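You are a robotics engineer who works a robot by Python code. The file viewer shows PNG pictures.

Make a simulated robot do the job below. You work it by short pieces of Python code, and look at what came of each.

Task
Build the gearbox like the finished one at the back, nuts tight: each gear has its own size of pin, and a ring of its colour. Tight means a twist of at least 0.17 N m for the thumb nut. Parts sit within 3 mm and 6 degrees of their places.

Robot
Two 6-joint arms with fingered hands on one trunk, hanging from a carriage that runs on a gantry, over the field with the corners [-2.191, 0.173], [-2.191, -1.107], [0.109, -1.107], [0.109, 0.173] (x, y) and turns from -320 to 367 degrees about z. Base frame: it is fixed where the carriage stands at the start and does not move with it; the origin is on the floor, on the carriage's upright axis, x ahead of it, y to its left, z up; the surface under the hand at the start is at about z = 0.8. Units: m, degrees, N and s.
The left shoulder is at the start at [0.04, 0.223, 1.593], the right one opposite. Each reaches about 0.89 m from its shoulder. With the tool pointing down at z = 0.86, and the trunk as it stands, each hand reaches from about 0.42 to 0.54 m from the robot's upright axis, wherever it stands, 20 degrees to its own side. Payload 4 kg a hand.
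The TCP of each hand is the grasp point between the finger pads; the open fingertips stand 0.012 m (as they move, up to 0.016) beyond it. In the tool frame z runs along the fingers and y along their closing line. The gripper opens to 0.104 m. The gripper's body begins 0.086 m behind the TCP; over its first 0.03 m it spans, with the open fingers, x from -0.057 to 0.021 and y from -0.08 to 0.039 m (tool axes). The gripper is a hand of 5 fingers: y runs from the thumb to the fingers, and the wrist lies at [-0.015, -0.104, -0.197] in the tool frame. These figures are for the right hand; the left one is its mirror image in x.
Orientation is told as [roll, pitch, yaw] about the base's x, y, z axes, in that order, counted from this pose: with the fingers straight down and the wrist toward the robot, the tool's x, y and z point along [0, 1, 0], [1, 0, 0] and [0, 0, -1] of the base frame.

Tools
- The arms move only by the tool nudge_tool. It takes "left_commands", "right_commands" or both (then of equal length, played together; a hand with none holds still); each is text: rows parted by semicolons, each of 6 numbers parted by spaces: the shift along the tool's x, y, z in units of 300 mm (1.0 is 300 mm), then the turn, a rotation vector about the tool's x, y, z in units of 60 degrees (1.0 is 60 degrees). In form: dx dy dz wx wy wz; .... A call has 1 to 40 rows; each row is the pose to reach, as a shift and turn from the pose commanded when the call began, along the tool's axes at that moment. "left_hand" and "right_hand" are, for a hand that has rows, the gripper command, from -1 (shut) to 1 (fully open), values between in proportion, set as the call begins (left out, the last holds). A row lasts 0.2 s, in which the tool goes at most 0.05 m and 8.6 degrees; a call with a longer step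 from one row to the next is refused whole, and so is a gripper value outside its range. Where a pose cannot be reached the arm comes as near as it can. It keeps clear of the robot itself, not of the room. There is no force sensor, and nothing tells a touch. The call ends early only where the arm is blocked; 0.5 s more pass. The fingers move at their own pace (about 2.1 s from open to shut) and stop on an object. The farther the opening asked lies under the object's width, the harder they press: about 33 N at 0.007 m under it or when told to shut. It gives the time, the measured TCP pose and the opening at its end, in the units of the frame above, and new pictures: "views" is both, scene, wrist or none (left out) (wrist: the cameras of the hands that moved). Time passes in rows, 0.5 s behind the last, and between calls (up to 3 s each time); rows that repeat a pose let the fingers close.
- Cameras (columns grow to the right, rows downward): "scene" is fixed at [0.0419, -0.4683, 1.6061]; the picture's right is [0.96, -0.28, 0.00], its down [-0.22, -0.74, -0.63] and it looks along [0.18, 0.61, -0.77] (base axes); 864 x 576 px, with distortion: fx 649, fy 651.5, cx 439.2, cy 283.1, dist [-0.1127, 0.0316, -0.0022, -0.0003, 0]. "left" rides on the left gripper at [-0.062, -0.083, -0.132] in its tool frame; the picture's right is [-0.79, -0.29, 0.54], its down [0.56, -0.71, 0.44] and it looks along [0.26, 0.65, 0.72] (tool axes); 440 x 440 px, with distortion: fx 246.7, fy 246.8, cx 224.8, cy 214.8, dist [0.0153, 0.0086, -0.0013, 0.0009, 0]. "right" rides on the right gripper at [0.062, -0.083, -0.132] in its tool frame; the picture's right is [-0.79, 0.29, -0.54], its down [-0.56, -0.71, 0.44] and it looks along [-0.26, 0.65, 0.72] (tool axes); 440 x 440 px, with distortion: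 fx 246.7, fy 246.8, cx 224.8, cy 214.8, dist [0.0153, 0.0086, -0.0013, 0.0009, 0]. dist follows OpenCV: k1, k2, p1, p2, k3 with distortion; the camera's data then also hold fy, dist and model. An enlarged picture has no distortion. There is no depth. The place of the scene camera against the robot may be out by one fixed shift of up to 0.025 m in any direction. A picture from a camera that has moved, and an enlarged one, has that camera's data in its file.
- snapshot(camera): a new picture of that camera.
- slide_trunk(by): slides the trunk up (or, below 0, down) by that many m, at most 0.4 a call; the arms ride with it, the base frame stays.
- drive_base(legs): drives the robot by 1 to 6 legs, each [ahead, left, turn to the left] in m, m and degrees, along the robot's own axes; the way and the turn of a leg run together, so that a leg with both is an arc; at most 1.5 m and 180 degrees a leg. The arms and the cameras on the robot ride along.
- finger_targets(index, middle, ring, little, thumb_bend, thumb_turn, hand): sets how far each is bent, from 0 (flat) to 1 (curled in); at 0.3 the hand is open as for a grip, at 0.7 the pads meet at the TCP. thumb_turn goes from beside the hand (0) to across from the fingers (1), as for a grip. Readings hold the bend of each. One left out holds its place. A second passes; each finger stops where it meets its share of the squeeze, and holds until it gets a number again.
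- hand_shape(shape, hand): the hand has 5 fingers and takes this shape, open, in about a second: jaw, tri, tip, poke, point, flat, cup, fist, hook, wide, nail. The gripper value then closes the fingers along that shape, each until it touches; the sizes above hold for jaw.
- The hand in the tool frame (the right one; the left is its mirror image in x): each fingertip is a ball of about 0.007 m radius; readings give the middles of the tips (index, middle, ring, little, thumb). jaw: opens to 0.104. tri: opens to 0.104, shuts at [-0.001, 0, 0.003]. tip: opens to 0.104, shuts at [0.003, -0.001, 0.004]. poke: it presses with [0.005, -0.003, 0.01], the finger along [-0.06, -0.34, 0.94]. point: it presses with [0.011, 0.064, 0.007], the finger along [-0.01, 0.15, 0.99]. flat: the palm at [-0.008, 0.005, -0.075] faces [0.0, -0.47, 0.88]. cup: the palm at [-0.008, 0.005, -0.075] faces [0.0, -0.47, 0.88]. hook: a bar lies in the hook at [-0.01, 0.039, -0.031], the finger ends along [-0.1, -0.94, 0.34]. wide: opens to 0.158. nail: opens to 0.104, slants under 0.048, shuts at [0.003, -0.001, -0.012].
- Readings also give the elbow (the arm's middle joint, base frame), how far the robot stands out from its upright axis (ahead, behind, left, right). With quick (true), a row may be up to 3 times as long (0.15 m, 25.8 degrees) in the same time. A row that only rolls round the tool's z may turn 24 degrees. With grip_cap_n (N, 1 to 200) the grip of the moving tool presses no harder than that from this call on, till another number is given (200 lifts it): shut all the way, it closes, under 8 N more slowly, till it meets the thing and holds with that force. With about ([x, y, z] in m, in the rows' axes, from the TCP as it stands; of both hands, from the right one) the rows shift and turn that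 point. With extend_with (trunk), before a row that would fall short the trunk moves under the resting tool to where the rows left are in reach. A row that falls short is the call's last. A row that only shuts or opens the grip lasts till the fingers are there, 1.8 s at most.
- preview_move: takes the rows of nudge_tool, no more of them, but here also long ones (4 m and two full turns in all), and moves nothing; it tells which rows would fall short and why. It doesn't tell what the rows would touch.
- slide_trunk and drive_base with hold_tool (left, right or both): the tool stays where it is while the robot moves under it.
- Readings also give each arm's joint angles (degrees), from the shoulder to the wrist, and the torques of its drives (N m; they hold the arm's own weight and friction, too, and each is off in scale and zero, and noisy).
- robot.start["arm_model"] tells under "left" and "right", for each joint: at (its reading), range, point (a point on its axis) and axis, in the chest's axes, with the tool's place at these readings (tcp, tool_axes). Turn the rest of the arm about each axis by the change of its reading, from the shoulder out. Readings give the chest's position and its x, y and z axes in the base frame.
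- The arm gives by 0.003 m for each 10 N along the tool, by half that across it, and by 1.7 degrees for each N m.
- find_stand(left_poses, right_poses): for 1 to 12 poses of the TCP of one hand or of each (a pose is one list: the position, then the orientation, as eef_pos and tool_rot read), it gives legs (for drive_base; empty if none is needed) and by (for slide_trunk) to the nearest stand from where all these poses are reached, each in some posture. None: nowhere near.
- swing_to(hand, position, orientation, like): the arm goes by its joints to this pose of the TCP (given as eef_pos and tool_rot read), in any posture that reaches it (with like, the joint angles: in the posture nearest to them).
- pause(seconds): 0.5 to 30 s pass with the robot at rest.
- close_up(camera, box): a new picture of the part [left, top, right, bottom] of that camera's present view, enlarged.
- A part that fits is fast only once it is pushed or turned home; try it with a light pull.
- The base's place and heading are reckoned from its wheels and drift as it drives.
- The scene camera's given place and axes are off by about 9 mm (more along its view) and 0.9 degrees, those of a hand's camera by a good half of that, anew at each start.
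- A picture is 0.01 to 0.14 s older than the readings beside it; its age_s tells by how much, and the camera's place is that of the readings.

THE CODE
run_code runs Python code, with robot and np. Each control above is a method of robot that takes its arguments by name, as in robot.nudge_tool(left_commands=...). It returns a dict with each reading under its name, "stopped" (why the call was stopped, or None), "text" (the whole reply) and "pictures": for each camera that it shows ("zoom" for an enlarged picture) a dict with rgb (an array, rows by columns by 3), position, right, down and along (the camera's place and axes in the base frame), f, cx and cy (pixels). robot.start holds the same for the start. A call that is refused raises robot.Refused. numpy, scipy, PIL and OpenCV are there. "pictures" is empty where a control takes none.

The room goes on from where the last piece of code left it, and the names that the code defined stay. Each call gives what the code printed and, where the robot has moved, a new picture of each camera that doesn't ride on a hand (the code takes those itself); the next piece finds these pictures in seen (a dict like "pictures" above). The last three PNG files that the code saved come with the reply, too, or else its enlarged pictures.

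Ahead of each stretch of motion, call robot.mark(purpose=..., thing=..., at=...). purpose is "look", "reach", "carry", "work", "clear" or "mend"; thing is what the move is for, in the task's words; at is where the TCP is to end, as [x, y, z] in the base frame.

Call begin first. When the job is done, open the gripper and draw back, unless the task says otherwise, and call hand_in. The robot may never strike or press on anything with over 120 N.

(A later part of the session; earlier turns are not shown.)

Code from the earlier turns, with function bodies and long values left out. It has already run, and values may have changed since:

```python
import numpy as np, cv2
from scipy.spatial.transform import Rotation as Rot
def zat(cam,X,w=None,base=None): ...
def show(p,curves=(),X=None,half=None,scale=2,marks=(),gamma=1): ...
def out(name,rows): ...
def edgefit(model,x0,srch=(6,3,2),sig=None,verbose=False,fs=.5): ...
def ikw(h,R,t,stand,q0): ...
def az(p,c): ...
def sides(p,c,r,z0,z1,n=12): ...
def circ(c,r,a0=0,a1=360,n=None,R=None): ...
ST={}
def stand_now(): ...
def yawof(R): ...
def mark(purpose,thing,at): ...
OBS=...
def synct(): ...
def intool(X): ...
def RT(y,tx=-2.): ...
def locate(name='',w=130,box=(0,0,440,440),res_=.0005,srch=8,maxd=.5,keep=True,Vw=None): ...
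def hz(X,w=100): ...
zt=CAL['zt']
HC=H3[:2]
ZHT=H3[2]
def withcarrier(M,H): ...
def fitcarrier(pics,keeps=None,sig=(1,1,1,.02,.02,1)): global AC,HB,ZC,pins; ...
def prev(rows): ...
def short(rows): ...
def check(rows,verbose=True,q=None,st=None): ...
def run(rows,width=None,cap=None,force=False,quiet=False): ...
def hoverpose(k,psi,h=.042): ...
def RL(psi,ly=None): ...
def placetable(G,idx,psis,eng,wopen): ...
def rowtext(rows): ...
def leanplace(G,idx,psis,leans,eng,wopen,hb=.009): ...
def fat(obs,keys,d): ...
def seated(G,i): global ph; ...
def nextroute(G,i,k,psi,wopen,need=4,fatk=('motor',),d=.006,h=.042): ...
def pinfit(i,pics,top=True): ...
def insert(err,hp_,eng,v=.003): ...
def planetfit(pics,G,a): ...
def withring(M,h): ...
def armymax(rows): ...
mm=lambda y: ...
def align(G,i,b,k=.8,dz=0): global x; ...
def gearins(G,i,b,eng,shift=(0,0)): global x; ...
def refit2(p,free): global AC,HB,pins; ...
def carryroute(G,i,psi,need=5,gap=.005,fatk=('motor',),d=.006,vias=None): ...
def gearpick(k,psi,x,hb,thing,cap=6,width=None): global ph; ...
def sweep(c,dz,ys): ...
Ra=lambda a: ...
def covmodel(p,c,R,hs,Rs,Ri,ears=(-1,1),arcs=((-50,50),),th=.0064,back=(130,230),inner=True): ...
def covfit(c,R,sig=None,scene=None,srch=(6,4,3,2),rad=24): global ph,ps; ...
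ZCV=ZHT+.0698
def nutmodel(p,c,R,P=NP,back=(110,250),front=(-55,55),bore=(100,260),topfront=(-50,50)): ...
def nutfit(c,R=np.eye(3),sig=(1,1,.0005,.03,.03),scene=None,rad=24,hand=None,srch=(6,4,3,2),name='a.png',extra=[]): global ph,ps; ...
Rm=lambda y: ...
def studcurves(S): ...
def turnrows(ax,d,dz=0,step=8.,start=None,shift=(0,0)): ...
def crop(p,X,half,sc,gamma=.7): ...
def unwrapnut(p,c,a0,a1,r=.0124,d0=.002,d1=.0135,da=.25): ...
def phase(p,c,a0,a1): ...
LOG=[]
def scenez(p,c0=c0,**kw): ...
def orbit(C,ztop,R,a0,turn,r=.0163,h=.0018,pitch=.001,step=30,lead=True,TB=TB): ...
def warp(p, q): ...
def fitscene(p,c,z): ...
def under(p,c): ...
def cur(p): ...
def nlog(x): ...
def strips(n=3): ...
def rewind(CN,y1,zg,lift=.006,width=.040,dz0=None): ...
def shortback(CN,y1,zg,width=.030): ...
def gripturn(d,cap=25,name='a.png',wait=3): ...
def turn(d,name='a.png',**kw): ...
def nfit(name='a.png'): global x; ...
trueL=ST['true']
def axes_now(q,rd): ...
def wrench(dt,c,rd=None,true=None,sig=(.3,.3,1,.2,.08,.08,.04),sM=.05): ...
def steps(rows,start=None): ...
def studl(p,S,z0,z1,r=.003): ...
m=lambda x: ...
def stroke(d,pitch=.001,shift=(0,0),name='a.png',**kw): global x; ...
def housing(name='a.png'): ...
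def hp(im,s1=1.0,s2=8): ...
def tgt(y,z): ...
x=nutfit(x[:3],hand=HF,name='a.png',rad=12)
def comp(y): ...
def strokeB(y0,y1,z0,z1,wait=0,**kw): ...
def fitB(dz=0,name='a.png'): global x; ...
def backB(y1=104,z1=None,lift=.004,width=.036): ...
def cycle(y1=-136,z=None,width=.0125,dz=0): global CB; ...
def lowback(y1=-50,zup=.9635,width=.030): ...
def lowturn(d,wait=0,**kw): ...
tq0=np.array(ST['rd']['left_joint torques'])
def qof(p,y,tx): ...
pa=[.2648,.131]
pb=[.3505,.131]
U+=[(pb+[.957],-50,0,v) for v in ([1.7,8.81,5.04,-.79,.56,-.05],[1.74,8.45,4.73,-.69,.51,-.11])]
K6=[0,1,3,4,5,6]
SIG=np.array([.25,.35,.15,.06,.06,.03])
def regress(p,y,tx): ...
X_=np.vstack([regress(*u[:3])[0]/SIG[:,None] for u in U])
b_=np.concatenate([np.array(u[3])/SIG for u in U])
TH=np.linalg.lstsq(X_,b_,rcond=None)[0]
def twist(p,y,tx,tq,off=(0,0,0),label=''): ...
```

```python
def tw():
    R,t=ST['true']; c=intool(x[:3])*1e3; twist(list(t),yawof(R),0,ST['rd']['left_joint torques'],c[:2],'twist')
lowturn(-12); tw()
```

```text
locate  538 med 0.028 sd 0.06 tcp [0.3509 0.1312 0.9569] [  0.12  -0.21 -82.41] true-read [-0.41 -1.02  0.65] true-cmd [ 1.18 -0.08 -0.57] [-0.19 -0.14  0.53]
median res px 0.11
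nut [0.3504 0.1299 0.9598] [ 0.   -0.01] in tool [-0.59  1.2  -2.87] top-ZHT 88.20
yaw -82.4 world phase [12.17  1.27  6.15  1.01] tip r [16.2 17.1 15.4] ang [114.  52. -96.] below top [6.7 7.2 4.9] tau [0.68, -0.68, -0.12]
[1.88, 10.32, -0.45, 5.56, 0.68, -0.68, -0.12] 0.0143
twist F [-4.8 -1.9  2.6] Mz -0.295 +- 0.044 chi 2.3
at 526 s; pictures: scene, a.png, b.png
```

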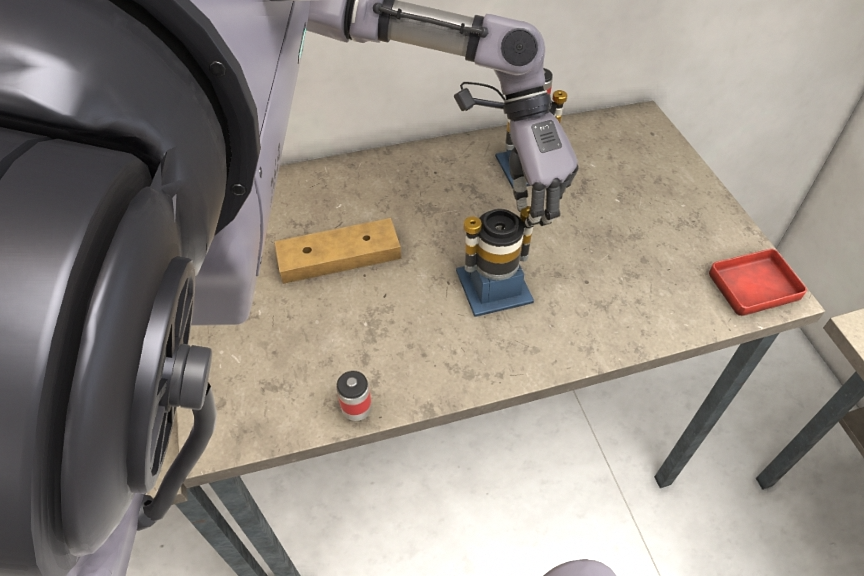

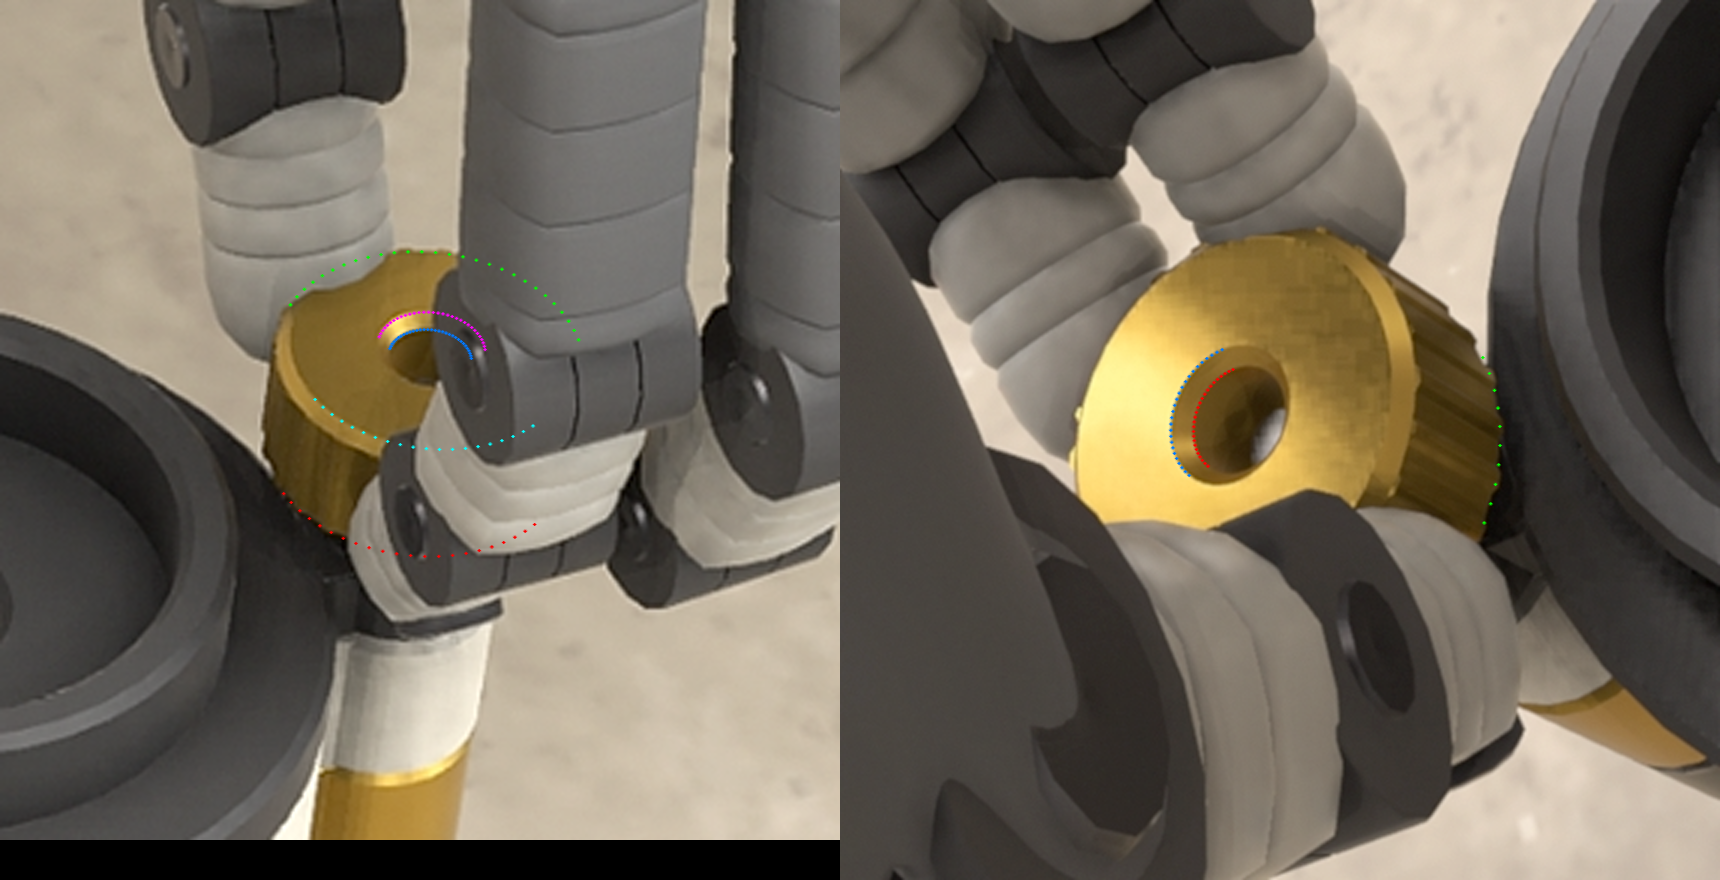

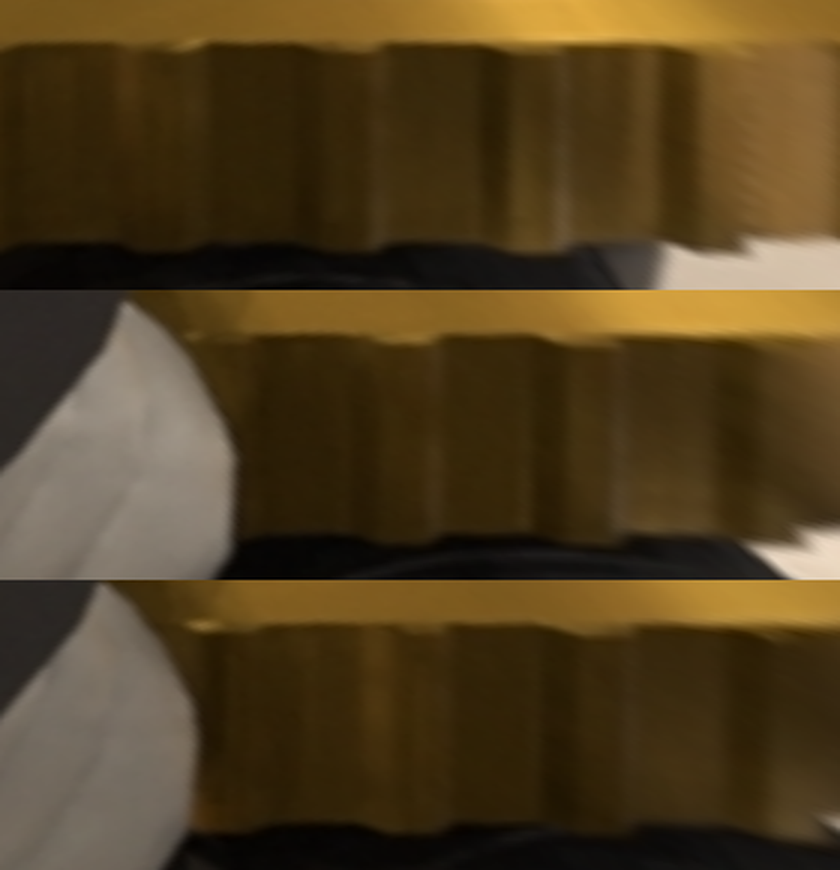

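```python
import inspect
import linecache
pM=zat('scene',np.r_[0.0488,-0.0312,zt+.04]); pRr=zat('scene',np.r_[.47,.39,ZHT+.1]); pHh=zat('scene',np.r_[HC[:2],ZCV])
print(pM['rgb'].shape)
out('a.png',[[pM['rgb'],pRr['rgb']],[pHh['rgb'],robot.snapshot(camera='scene')['pictures']['scene']['rgb']]])
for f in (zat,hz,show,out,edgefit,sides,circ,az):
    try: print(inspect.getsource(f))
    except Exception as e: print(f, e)
```

```text
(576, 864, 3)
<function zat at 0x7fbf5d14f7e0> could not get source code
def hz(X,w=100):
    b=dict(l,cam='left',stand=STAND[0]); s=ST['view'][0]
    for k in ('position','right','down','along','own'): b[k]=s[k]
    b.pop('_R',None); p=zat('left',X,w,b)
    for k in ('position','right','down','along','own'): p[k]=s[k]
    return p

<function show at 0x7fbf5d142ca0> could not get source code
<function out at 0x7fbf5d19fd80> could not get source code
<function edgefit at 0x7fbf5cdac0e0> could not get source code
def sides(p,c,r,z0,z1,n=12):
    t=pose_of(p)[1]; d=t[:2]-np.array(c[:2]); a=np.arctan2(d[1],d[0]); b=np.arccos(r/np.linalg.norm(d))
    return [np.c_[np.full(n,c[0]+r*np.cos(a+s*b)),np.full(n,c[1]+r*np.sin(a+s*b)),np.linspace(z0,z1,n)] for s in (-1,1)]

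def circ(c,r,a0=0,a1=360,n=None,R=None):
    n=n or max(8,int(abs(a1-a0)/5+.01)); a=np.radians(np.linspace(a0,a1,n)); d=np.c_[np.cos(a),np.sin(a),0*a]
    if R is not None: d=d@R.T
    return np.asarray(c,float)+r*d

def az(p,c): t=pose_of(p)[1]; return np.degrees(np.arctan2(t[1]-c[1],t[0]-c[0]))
at 526 s; pictures: a.png
```

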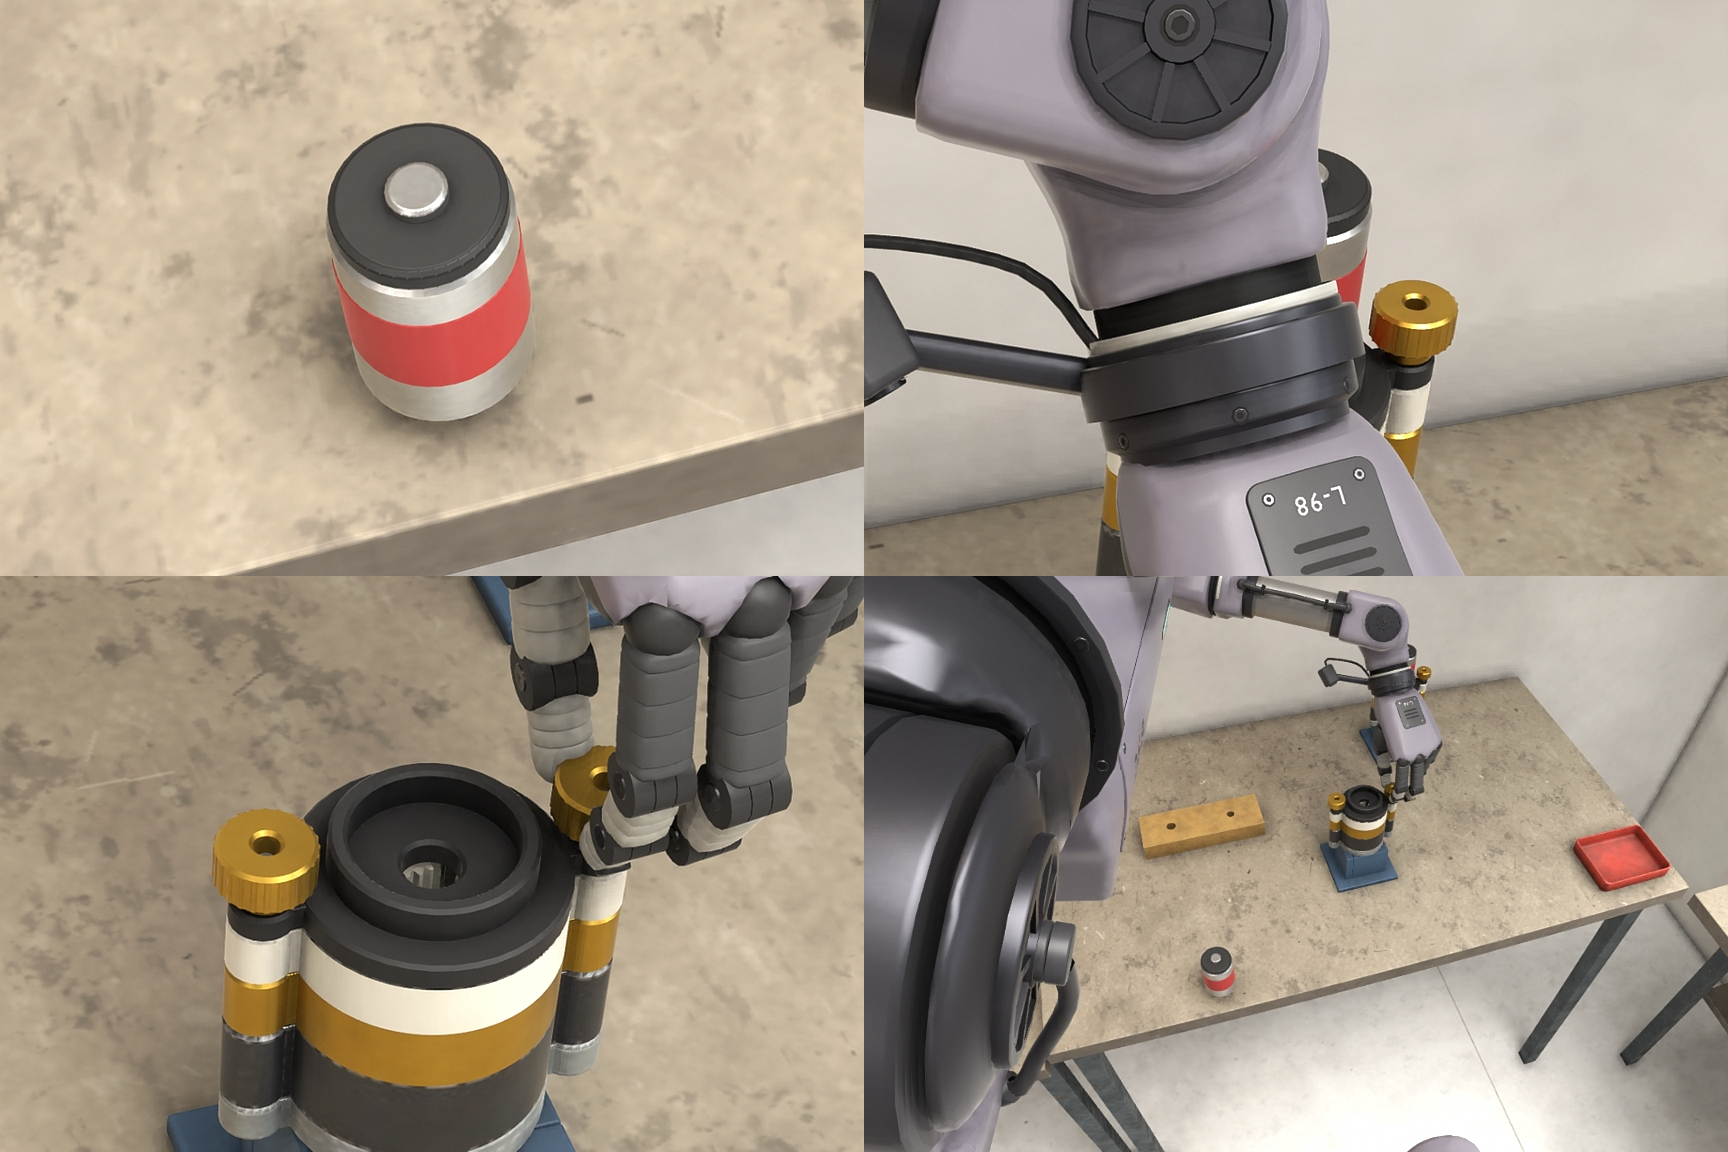

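```python
ks=[k for k in linecache.cache if k.startswith('code')]
ks=sorted(ks,key=lambda k:int(''.join(c for c in k if c.isdigit()) or 0))
print(len(ks),ks[-12:])
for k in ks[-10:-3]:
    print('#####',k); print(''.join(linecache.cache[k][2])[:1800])
tw()
```

```text
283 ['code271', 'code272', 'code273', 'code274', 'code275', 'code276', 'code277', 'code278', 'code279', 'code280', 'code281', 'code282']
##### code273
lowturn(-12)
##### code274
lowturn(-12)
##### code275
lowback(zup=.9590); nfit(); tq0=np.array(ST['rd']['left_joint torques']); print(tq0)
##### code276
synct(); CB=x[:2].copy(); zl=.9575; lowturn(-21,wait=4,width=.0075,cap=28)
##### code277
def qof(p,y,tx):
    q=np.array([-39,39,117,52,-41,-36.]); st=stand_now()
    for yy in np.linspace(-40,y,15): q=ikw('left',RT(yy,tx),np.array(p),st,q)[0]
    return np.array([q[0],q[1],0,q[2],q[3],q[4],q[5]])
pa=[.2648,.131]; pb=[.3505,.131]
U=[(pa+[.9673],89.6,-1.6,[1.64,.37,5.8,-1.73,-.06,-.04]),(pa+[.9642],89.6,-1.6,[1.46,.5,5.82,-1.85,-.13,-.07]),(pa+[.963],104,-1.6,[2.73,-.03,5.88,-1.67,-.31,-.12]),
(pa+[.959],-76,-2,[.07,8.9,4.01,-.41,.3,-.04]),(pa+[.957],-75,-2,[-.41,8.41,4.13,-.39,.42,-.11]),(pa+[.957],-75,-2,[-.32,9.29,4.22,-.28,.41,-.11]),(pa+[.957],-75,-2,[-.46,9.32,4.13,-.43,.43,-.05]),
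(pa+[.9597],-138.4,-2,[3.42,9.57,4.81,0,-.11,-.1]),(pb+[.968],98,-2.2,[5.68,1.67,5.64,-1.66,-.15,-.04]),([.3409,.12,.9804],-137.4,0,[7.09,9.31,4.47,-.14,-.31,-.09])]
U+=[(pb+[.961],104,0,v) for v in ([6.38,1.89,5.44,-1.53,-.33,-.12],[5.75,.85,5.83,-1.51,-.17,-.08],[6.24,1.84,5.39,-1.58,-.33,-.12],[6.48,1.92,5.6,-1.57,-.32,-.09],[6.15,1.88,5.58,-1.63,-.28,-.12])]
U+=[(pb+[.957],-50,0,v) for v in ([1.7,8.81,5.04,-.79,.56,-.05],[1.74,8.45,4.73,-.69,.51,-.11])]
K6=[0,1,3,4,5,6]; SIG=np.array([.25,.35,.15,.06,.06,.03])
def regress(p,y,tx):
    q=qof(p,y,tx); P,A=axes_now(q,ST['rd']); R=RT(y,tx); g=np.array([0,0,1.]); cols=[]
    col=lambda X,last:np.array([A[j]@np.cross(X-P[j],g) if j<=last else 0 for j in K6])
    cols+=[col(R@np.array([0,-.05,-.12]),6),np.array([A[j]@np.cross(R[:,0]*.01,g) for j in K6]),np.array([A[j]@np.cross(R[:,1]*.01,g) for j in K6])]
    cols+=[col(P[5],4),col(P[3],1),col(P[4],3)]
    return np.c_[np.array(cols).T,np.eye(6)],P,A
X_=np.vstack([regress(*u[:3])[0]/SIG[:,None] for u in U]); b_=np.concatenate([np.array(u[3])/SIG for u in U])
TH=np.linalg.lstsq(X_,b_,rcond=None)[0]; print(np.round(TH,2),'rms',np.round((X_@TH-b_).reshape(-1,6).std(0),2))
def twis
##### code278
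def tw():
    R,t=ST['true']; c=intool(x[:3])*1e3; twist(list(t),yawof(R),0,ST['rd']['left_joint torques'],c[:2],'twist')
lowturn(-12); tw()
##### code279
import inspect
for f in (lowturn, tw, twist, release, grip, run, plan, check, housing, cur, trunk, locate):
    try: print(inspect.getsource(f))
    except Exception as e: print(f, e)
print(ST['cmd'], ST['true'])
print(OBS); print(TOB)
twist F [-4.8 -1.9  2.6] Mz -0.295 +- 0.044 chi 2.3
at 526 s; pictures: none, as the robot has not moved
```

```python
lowturn(-8); tw()
```

```text
locate  552 med 0.031 sd 0.06 tcp [0.3509 0.1311 0.957 ] [  0.37  -0.18 -90.53] true-read [-0.29 -0.59 -0.18] true-cmd [ 1.16 -0.2  -0.47] [-0.19 -0.37  0.41]
median res px 0.12
nut [0.3504 0.1299 0.9598] [ 0.   -0.01] in tool [-0.48  1.24 -2.77] top-ZHT 88.20
yaw -90.5 world phase [9.65 0.6  0.56 0.63] tip r [16.2 17.  15.6] ang [114.  52. -95.] below top [6.6 7.1 4.1] tau [0.65, -0.86, -0.1]
[3.15, 9.74, -0.43, 5.0, 0.65, -0.86, -0.1] 0.0143
twist F [-4.4 -1.6  1.9] Mz -0.276 +- 0.044 chi 2.2
at 527 s; pictures: scene, a.png, b.png
```

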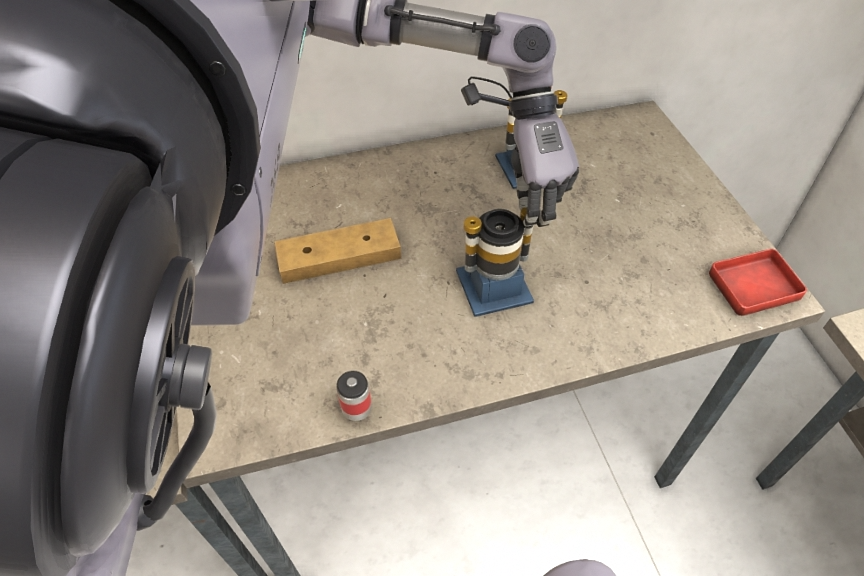

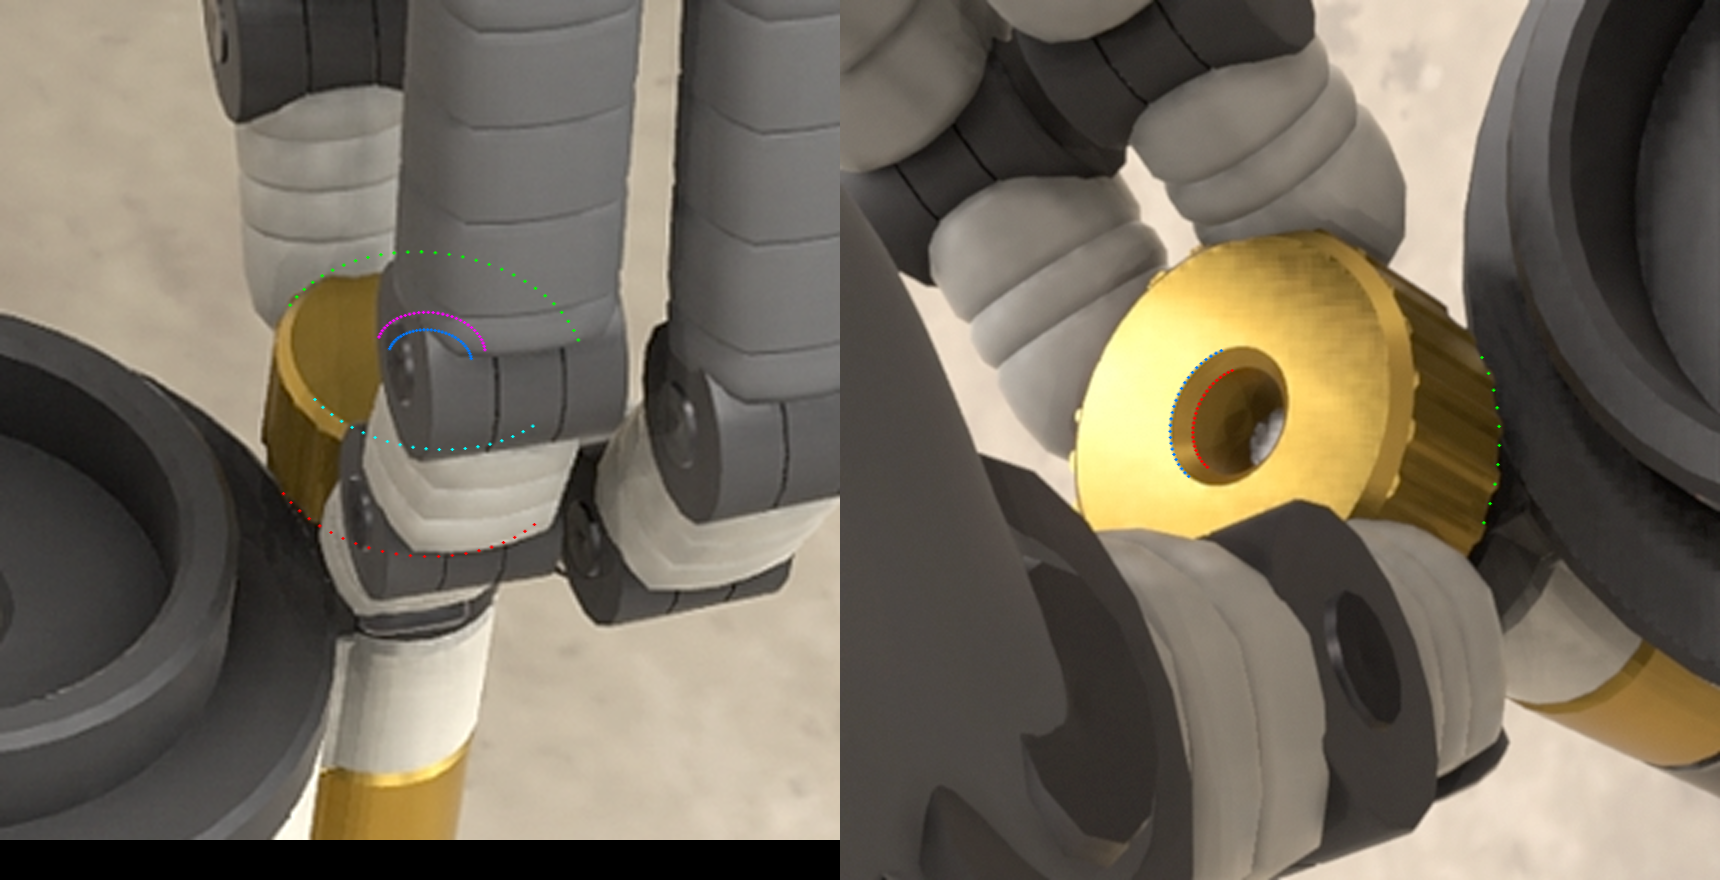

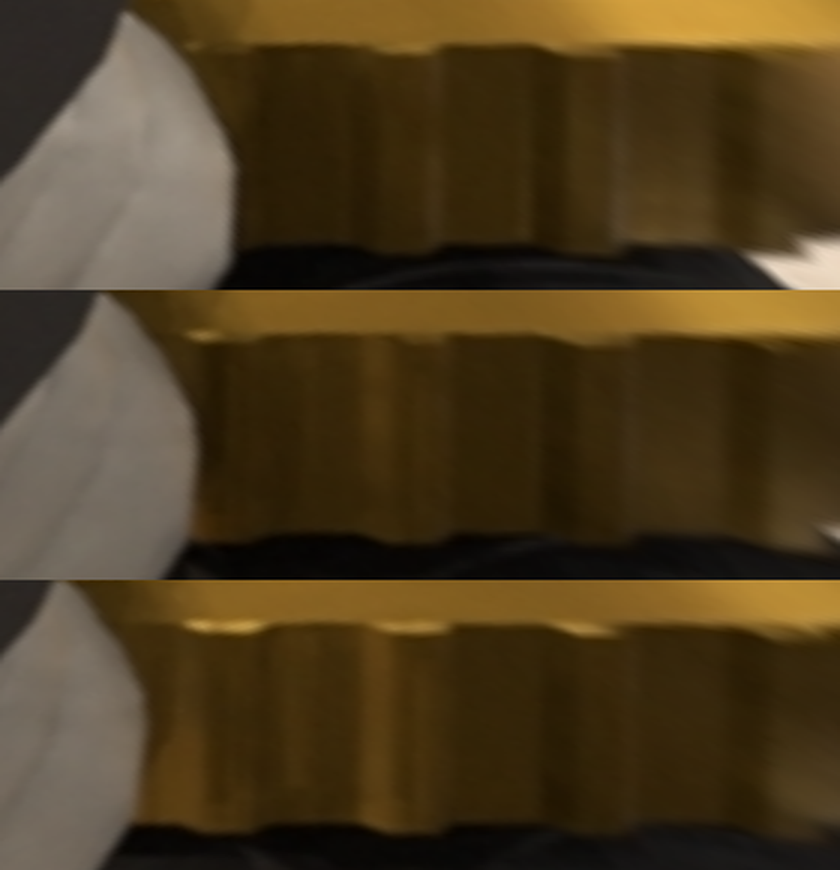

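```python
import re
s=''.join(linecache.cache['code277'][2]); i=s.index('def twist'); print(s[i:]); exec(s[i:])
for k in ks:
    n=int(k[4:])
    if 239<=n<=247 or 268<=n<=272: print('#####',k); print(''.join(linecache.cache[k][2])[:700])
```

```text
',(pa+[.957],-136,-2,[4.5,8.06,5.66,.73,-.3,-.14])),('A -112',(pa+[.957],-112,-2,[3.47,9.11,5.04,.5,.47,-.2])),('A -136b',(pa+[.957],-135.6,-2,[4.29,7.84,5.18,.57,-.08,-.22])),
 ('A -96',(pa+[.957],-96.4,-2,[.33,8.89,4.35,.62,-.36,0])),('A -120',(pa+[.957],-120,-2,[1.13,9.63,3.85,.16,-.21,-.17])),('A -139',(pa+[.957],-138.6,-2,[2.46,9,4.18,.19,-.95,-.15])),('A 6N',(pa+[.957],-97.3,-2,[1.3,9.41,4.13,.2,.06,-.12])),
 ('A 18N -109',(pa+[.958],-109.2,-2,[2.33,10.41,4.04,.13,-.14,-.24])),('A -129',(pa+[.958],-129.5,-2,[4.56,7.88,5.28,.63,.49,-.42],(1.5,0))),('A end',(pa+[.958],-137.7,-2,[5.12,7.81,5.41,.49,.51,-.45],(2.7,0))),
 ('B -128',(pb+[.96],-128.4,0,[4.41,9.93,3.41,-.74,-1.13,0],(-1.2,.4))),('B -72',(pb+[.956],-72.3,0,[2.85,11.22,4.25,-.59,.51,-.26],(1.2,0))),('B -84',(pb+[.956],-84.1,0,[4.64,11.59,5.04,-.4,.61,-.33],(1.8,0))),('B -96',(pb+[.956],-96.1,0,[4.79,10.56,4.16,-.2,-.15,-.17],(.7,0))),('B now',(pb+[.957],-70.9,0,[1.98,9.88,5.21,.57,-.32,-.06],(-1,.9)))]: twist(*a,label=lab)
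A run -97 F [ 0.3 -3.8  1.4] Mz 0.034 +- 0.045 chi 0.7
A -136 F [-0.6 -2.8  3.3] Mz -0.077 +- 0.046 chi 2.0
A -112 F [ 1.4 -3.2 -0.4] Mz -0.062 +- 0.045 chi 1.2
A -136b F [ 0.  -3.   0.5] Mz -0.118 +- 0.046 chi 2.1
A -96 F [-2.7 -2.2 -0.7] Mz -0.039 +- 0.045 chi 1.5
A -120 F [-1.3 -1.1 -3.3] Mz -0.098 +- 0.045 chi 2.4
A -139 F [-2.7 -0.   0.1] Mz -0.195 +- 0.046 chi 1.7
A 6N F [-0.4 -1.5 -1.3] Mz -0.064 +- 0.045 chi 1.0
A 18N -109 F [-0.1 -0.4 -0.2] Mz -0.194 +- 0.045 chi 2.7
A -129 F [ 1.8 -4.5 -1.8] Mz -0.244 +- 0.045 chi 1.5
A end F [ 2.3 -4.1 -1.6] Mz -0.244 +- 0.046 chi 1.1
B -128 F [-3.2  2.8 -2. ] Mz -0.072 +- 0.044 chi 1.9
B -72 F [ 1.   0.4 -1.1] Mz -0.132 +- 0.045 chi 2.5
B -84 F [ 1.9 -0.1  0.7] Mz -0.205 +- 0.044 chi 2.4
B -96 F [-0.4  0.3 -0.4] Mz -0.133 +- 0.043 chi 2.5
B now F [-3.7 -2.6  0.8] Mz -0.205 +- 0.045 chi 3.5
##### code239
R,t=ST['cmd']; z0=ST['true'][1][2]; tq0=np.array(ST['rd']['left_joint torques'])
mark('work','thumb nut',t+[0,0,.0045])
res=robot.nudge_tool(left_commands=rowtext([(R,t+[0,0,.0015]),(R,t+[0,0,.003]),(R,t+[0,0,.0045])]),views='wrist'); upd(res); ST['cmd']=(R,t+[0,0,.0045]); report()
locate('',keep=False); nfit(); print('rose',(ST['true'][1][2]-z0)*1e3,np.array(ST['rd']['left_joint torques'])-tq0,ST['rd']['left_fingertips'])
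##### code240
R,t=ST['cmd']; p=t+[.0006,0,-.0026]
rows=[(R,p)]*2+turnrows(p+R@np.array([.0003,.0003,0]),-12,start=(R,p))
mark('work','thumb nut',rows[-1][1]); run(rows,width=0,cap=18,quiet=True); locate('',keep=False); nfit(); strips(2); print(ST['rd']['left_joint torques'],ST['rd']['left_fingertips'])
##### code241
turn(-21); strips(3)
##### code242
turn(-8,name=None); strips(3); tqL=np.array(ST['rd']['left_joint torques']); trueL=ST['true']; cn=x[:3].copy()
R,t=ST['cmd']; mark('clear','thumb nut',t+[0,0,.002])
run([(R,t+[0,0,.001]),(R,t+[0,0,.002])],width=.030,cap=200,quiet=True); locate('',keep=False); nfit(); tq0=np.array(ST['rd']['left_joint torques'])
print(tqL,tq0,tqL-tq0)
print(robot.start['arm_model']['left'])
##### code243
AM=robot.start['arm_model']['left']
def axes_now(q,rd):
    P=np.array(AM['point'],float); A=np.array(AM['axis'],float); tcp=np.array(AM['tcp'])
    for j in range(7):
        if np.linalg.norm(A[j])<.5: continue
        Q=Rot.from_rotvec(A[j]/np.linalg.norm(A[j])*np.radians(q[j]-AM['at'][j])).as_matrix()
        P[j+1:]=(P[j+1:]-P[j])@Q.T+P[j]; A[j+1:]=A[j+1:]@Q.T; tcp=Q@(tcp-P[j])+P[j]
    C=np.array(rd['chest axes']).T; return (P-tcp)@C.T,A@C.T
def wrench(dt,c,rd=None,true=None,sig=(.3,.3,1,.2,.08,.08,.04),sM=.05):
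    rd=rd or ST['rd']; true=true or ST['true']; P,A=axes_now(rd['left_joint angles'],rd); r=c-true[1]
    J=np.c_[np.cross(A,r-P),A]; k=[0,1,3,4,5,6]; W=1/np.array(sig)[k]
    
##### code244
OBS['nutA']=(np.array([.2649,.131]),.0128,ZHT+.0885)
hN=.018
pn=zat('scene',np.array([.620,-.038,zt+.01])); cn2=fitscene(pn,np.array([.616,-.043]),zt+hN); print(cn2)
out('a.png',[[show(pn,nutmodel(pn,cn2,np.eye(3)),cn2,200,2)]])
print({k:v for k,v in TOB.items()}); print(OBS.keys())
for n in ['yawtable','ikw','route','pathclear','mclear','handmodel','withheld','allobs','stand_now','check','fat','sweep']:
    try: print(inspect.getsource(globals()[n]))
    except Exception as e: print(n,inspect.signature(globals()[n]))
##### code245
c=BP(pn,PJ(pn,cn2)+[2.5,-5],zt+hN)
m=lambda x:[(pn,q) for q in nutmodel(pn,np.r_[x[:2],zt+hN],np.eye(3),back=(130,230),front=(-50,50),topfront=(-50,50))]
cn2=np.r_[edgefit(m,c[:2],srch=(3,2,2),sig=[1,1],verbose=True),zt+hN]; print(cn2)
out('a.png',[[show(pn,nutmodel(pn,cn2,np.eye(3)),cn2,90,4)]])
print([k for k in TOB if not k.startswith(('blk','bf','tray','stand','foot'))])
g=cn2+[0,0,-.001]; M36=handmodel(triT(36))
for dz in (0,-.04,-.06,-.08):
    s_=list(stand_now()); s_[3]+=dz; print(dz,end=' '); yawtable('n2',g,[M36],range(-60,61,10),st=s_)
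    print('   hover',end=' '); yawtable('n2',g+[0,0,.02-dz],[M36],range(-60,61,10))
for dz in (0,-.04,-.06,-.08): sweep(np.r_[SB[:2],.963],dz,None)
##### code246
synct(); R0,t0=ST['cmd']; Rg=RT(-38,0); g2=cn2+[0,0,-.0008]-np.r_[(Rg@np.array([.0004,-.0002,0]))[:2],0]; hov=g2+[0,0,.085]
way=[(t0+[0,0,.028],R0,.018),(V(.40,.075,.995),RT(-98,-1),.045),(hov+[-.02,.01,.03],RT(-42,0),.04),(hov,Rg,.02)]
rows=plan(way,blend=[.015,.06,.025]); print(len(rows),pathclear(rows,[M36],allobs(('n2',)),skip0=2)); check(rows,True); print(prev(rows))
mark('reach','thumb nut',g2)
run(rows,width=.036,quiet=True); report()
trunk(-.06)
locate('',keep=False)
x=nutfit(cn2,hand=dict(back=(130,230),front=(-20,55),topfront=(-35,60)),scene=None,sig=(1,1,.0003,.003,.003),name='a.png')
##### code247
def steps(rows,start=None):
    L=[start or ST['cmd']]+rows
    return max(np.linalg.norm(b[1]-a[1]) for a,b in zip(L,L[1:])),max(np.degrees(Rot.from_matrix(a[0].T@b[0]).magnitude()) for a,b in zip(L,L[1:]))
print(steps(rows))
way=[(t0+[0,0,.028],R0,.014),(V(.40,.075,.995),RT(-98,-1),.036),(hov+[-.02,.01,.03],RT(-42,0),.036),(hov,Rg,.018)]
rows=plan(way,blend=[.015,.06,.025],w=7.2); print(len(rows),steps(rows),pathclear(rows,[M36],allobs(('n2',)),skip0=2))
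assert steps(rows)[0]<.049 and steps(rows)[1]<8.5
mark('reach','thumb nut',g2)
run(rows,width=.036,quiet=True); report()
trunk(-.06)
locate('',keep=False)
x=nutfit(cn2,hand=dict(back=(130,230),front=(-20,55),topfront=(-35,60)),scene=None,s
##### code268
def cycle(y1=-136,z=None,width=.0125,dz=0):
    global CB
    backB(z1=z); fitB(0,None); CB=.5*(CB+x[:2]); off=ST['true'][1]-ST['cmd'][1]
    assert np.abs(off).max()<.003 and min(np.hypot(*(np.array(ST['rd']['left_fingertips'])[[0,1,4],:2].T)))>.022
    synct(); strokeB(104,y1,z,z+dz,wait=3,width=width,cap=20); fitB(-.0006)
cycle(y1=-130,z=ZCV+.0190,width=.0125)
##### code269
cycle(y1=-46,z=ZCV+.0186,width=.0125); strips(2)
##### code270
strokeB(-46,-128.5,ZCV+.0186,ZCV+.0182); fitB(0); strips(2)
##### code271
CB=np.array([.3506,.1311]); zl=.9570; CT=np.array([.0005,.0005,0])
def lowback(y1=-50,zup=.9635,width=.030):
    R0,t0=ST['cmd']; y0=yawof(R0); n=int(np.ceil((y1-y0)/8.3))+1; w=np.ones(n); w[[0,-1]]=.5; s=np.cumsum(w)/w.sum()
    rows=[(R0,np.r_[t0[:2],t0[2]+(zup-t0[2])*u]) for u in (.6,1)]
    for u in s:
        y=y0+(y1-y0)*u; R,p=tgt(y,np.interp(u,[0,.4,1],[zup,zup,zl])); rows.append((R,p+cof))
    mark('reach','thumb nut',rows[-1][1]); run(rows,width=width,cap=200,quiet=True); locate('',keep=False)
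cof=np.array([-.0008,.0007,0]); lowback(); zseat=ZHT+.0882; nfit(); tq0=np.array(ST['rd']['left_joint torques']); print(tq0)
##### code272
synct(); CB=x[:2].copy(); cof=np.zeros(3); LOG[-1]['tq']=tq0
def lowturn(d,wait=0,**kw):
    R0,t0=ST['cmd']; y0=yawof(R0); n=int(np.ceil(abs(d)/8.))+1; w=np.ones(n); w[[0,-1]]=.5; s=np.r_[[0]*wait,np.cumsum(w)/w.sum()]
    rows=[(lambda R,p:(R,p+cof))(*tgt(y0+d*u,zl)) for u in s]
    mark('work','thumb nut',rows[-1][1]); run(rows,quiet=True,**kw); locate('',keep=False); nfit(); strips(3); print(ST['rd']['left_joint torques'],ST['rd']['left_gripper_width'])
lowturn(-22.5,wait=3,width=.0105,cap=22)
at 527 s; pictures: none, as the robot has not moved
```

```python
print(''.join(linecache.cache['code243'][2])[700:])
print('trueL',trueL[1],yawof(trueL[0]))
for i,L in enumerate(LOG): print(i,np.round(L['x'][:3],4),'%.2f'%((L['x'][2]-ZHT)*1e3),'yaw %.2f'%L['yaw'],np.round(L['true'][1],4))
print(yawof(ST['cmd'][0]),ST['rd']['left_tool_rot'] if 'left_tool_rot' in ST['rd'] else ST['rd'].keys())
```

```text
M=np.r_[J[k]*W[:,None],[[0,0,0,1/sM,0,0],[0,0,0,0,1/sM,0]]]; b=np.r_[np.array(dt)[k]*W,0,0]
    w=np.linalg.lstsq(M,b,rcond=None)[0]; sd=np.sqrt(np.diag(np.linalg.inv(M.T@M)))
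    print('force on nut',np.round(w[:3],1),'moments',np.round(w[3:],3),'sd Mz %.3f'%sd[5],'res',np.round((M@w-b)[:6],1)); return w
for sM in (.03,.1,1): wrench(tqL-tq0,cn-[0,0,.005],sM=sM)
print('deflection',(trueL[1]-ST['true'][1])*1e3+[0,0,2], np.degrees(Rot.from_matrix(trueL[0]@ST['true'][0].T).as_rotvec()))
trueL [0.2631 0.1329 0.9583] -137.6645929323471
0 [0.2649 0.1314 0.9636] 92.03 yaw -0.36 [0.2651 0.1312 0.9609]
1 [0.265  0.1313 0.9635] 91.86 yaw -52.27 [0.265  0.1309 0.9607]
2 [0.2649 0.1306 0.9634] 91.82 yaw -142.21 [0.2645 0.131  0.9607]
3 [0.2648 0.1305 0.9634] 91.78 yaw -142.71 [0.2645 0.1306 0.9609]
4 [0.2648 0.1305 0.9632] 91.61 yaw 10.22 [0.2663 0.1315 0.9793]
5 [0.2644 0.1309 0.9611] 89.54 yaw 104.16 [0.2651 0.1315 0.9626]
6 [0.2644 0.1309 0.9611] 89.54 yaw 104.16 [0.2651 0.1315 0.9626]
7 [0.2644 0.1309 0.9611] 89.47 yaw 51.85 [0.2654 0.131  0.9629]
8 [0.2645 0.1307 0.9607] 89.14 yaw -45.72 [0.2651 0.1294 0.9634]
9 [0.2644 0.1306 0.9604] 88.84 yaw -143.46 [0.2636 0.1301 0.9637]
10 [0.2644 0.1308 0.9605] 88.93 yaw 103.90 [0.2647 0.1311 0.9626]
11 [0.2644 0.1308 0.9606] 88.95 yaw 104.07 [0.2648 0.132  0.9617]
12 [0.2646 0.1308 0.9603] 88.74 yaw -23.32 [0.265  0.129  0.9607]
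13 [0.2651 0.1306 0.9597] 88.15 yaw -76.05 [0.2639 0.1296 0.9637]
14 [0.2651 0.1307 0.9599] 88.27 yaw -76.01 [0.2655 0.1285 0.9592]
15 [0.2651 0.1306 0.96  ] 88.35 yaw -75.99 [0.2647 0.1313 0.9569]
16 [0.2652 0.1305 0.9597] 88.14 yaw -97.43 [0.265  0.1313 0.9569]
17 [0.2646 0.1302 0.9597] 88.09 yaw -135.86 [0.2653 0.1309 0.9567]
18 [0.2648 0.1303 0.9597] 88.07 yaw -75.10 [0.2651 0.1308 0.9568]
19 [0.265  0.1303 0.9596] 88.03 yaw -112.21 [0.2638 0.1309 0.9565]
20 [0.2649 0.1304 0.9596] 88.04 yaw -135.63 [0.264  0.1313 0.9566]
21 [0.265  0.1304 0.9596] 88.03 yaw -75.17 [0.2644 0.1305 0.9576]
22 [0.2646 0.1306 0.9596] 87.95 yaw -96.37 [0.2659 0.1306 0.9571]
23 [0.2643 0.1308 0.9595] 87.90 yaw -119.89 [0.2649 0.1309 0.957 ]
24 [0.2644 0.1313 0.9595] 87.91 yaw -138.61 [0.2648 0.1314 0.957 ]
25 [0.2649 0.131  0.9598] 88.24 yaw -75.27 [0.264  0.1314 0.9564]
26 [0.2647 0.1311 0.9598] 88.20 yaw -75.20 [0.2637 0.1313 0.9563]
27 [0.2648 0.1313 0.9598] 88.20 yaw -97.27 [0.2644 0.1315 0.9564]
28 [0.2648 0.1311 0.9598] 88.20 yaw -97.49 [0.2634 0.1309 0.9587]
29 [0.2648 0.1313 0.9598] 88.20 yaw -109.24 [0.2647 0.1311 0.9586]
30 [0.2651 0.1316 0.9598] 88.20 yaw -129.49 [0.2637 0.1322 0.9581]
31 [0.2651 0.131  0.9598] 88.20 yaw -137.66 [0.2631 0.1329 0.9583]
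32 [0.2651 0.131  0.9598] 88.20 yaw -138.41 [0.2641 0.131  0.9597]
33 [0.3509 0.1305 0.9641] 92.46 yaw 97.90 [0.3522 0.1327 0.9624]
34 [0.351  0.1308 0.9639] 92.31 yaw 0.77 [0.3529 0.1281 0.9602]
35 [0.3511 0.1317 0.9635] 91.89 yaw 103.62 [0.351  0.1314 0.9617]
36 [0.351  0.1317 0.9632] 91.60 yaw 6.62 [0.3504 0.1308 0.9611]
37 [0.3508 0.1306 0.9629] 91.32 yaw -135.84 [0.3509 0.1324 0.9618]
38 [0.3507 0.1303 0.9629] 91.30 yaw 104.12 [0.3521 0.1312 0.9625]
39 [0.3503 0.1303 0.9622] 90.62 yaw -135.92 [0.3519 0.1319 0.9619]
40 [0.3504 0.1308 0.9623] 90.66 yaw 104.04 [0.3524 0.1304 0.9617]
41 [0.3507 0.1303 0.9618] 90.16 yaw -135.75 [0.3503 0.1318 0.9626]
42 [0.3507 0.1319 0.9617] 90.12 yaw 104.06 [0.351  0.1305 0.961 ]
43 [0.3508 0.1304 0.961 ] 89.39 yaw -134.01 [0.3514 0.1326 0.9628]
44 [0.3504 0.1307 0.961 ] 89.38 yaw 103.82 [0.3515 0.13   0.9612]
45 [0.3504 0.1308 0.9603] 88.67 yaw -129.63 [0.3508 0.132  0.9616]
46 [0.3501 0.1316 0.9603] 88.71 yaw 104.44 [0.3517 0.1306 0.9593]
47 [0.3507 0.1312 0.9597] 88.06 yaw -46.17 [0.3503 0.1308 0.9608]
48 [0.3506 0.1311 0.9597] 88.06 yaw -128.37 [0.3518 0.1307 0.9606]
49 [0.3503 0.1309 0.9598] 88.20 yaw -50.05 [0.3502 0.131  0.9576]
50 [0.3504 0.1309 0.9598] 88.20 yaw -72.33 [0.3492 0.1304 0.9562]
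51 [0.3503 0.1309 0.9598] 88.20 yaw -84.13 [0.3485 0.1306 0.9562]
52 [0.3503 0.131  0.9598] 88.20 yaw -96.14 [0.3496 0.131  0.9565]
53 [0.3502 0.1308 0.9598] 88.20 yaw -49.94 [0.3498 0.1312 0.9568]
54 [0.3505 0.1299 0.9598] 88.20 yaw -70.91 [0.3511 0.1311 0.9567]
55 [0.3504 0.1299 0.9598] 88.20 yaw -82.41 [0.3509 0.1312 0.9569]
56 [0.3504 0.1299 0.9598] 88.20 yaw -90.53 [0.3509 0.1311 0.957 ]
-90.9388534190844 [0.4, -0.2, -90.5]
at 527 s; pictures: none, as the robot has not moved
```

```python
tqLB=np.array(ST['rd']['left_joint torques']); trueLB=ST['true']; cnB=x[:3].copy()
R,t=ST['cmd']; mark('clear','thumb nut',t+[0,0,.002])
run([(R,t+[0,0,.001]),(R,t+[0,0,.002])],width=.030,cap=200,quiet=True); locate('',keep=False); nfit(); tq0B=np.array(ST['rd']['left_joint torques'])
print(tqLB,tq0B,tqLB-tq0B)
for sM in (.03,.1,1): wrench(tqLB-tq0B,cnB-[0,0,.005],sM=sM)
print('deflection',(trueLB[1]-ST['true'][1])*1e3+[0,0,2], np.degrees(Rot.from_matrix(trueLB[0]@ST['true'][0].T).as_rotvec()))
tw()
OBS['nutB']=(np.array([.3505,.1305]),.0128,ZHT+.0885)
```

```text
locate  523 med 0.032 sd 0.06 tcp [0.3488 0.1313 0.9591] [ -0.15  -0.06 -91.05] true-read [-0.87 -0.27 -1.12] true-cmd [-0.89 -0.05 -0.42] [-0.06  0.16 -0.12]
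median res px 0.13
nut [0.3506 0.13   0.9598] [ 0. -0.] in tool [ 1.82  1.27 -0.73] top-ZHT 88.20
yaw -91.1 world phase [7.4  1.2  6.81 0.36] tip r [23.7 23.  25. ] ang [115.  69. -94.] below top [5.3 5.4 3. ] tau [-0.1, 0.22, -0.03]
[ 3.15  9.74 -0.43  5.    0.65 -0.86 -0.1 ] [ 3.74 11.36 -0.41  4.41 -0.1   0.22 -0.03] [-0.59 -1.62 -0.02  0.59  0.75 -1.08 -0.07]
force on nut [-4.1 -1.7  1.6] moments [ 0.005  0.011 -0.343] sd Mz 0.050 res [-3.1  2.1  1.   0.6  1.6 -0.4]
force on nut [-3.6 -2.   1.2] moments [ 0.047  0.115 -0.398] sd Mz 0.069 res [-2.8  1.9  0.9  0.5  1.5 -0.3]
force on nut [ 1.  -4.5 -2.1] moments [ 0.434  1.135 -0.945] sd Mz 0.162 res [-0.3  0.2  0.1  0.   0.1 -0. ]
deflection [ 2.055  -0.1524 -0.048 ] [-0.1336 -0.5216  0.5277]
twist F [-0.3 -0.2 -0.2] Mz 0.081 +- 0.044 chi 2.6
at 529 s; pictures: scene, a.png
```

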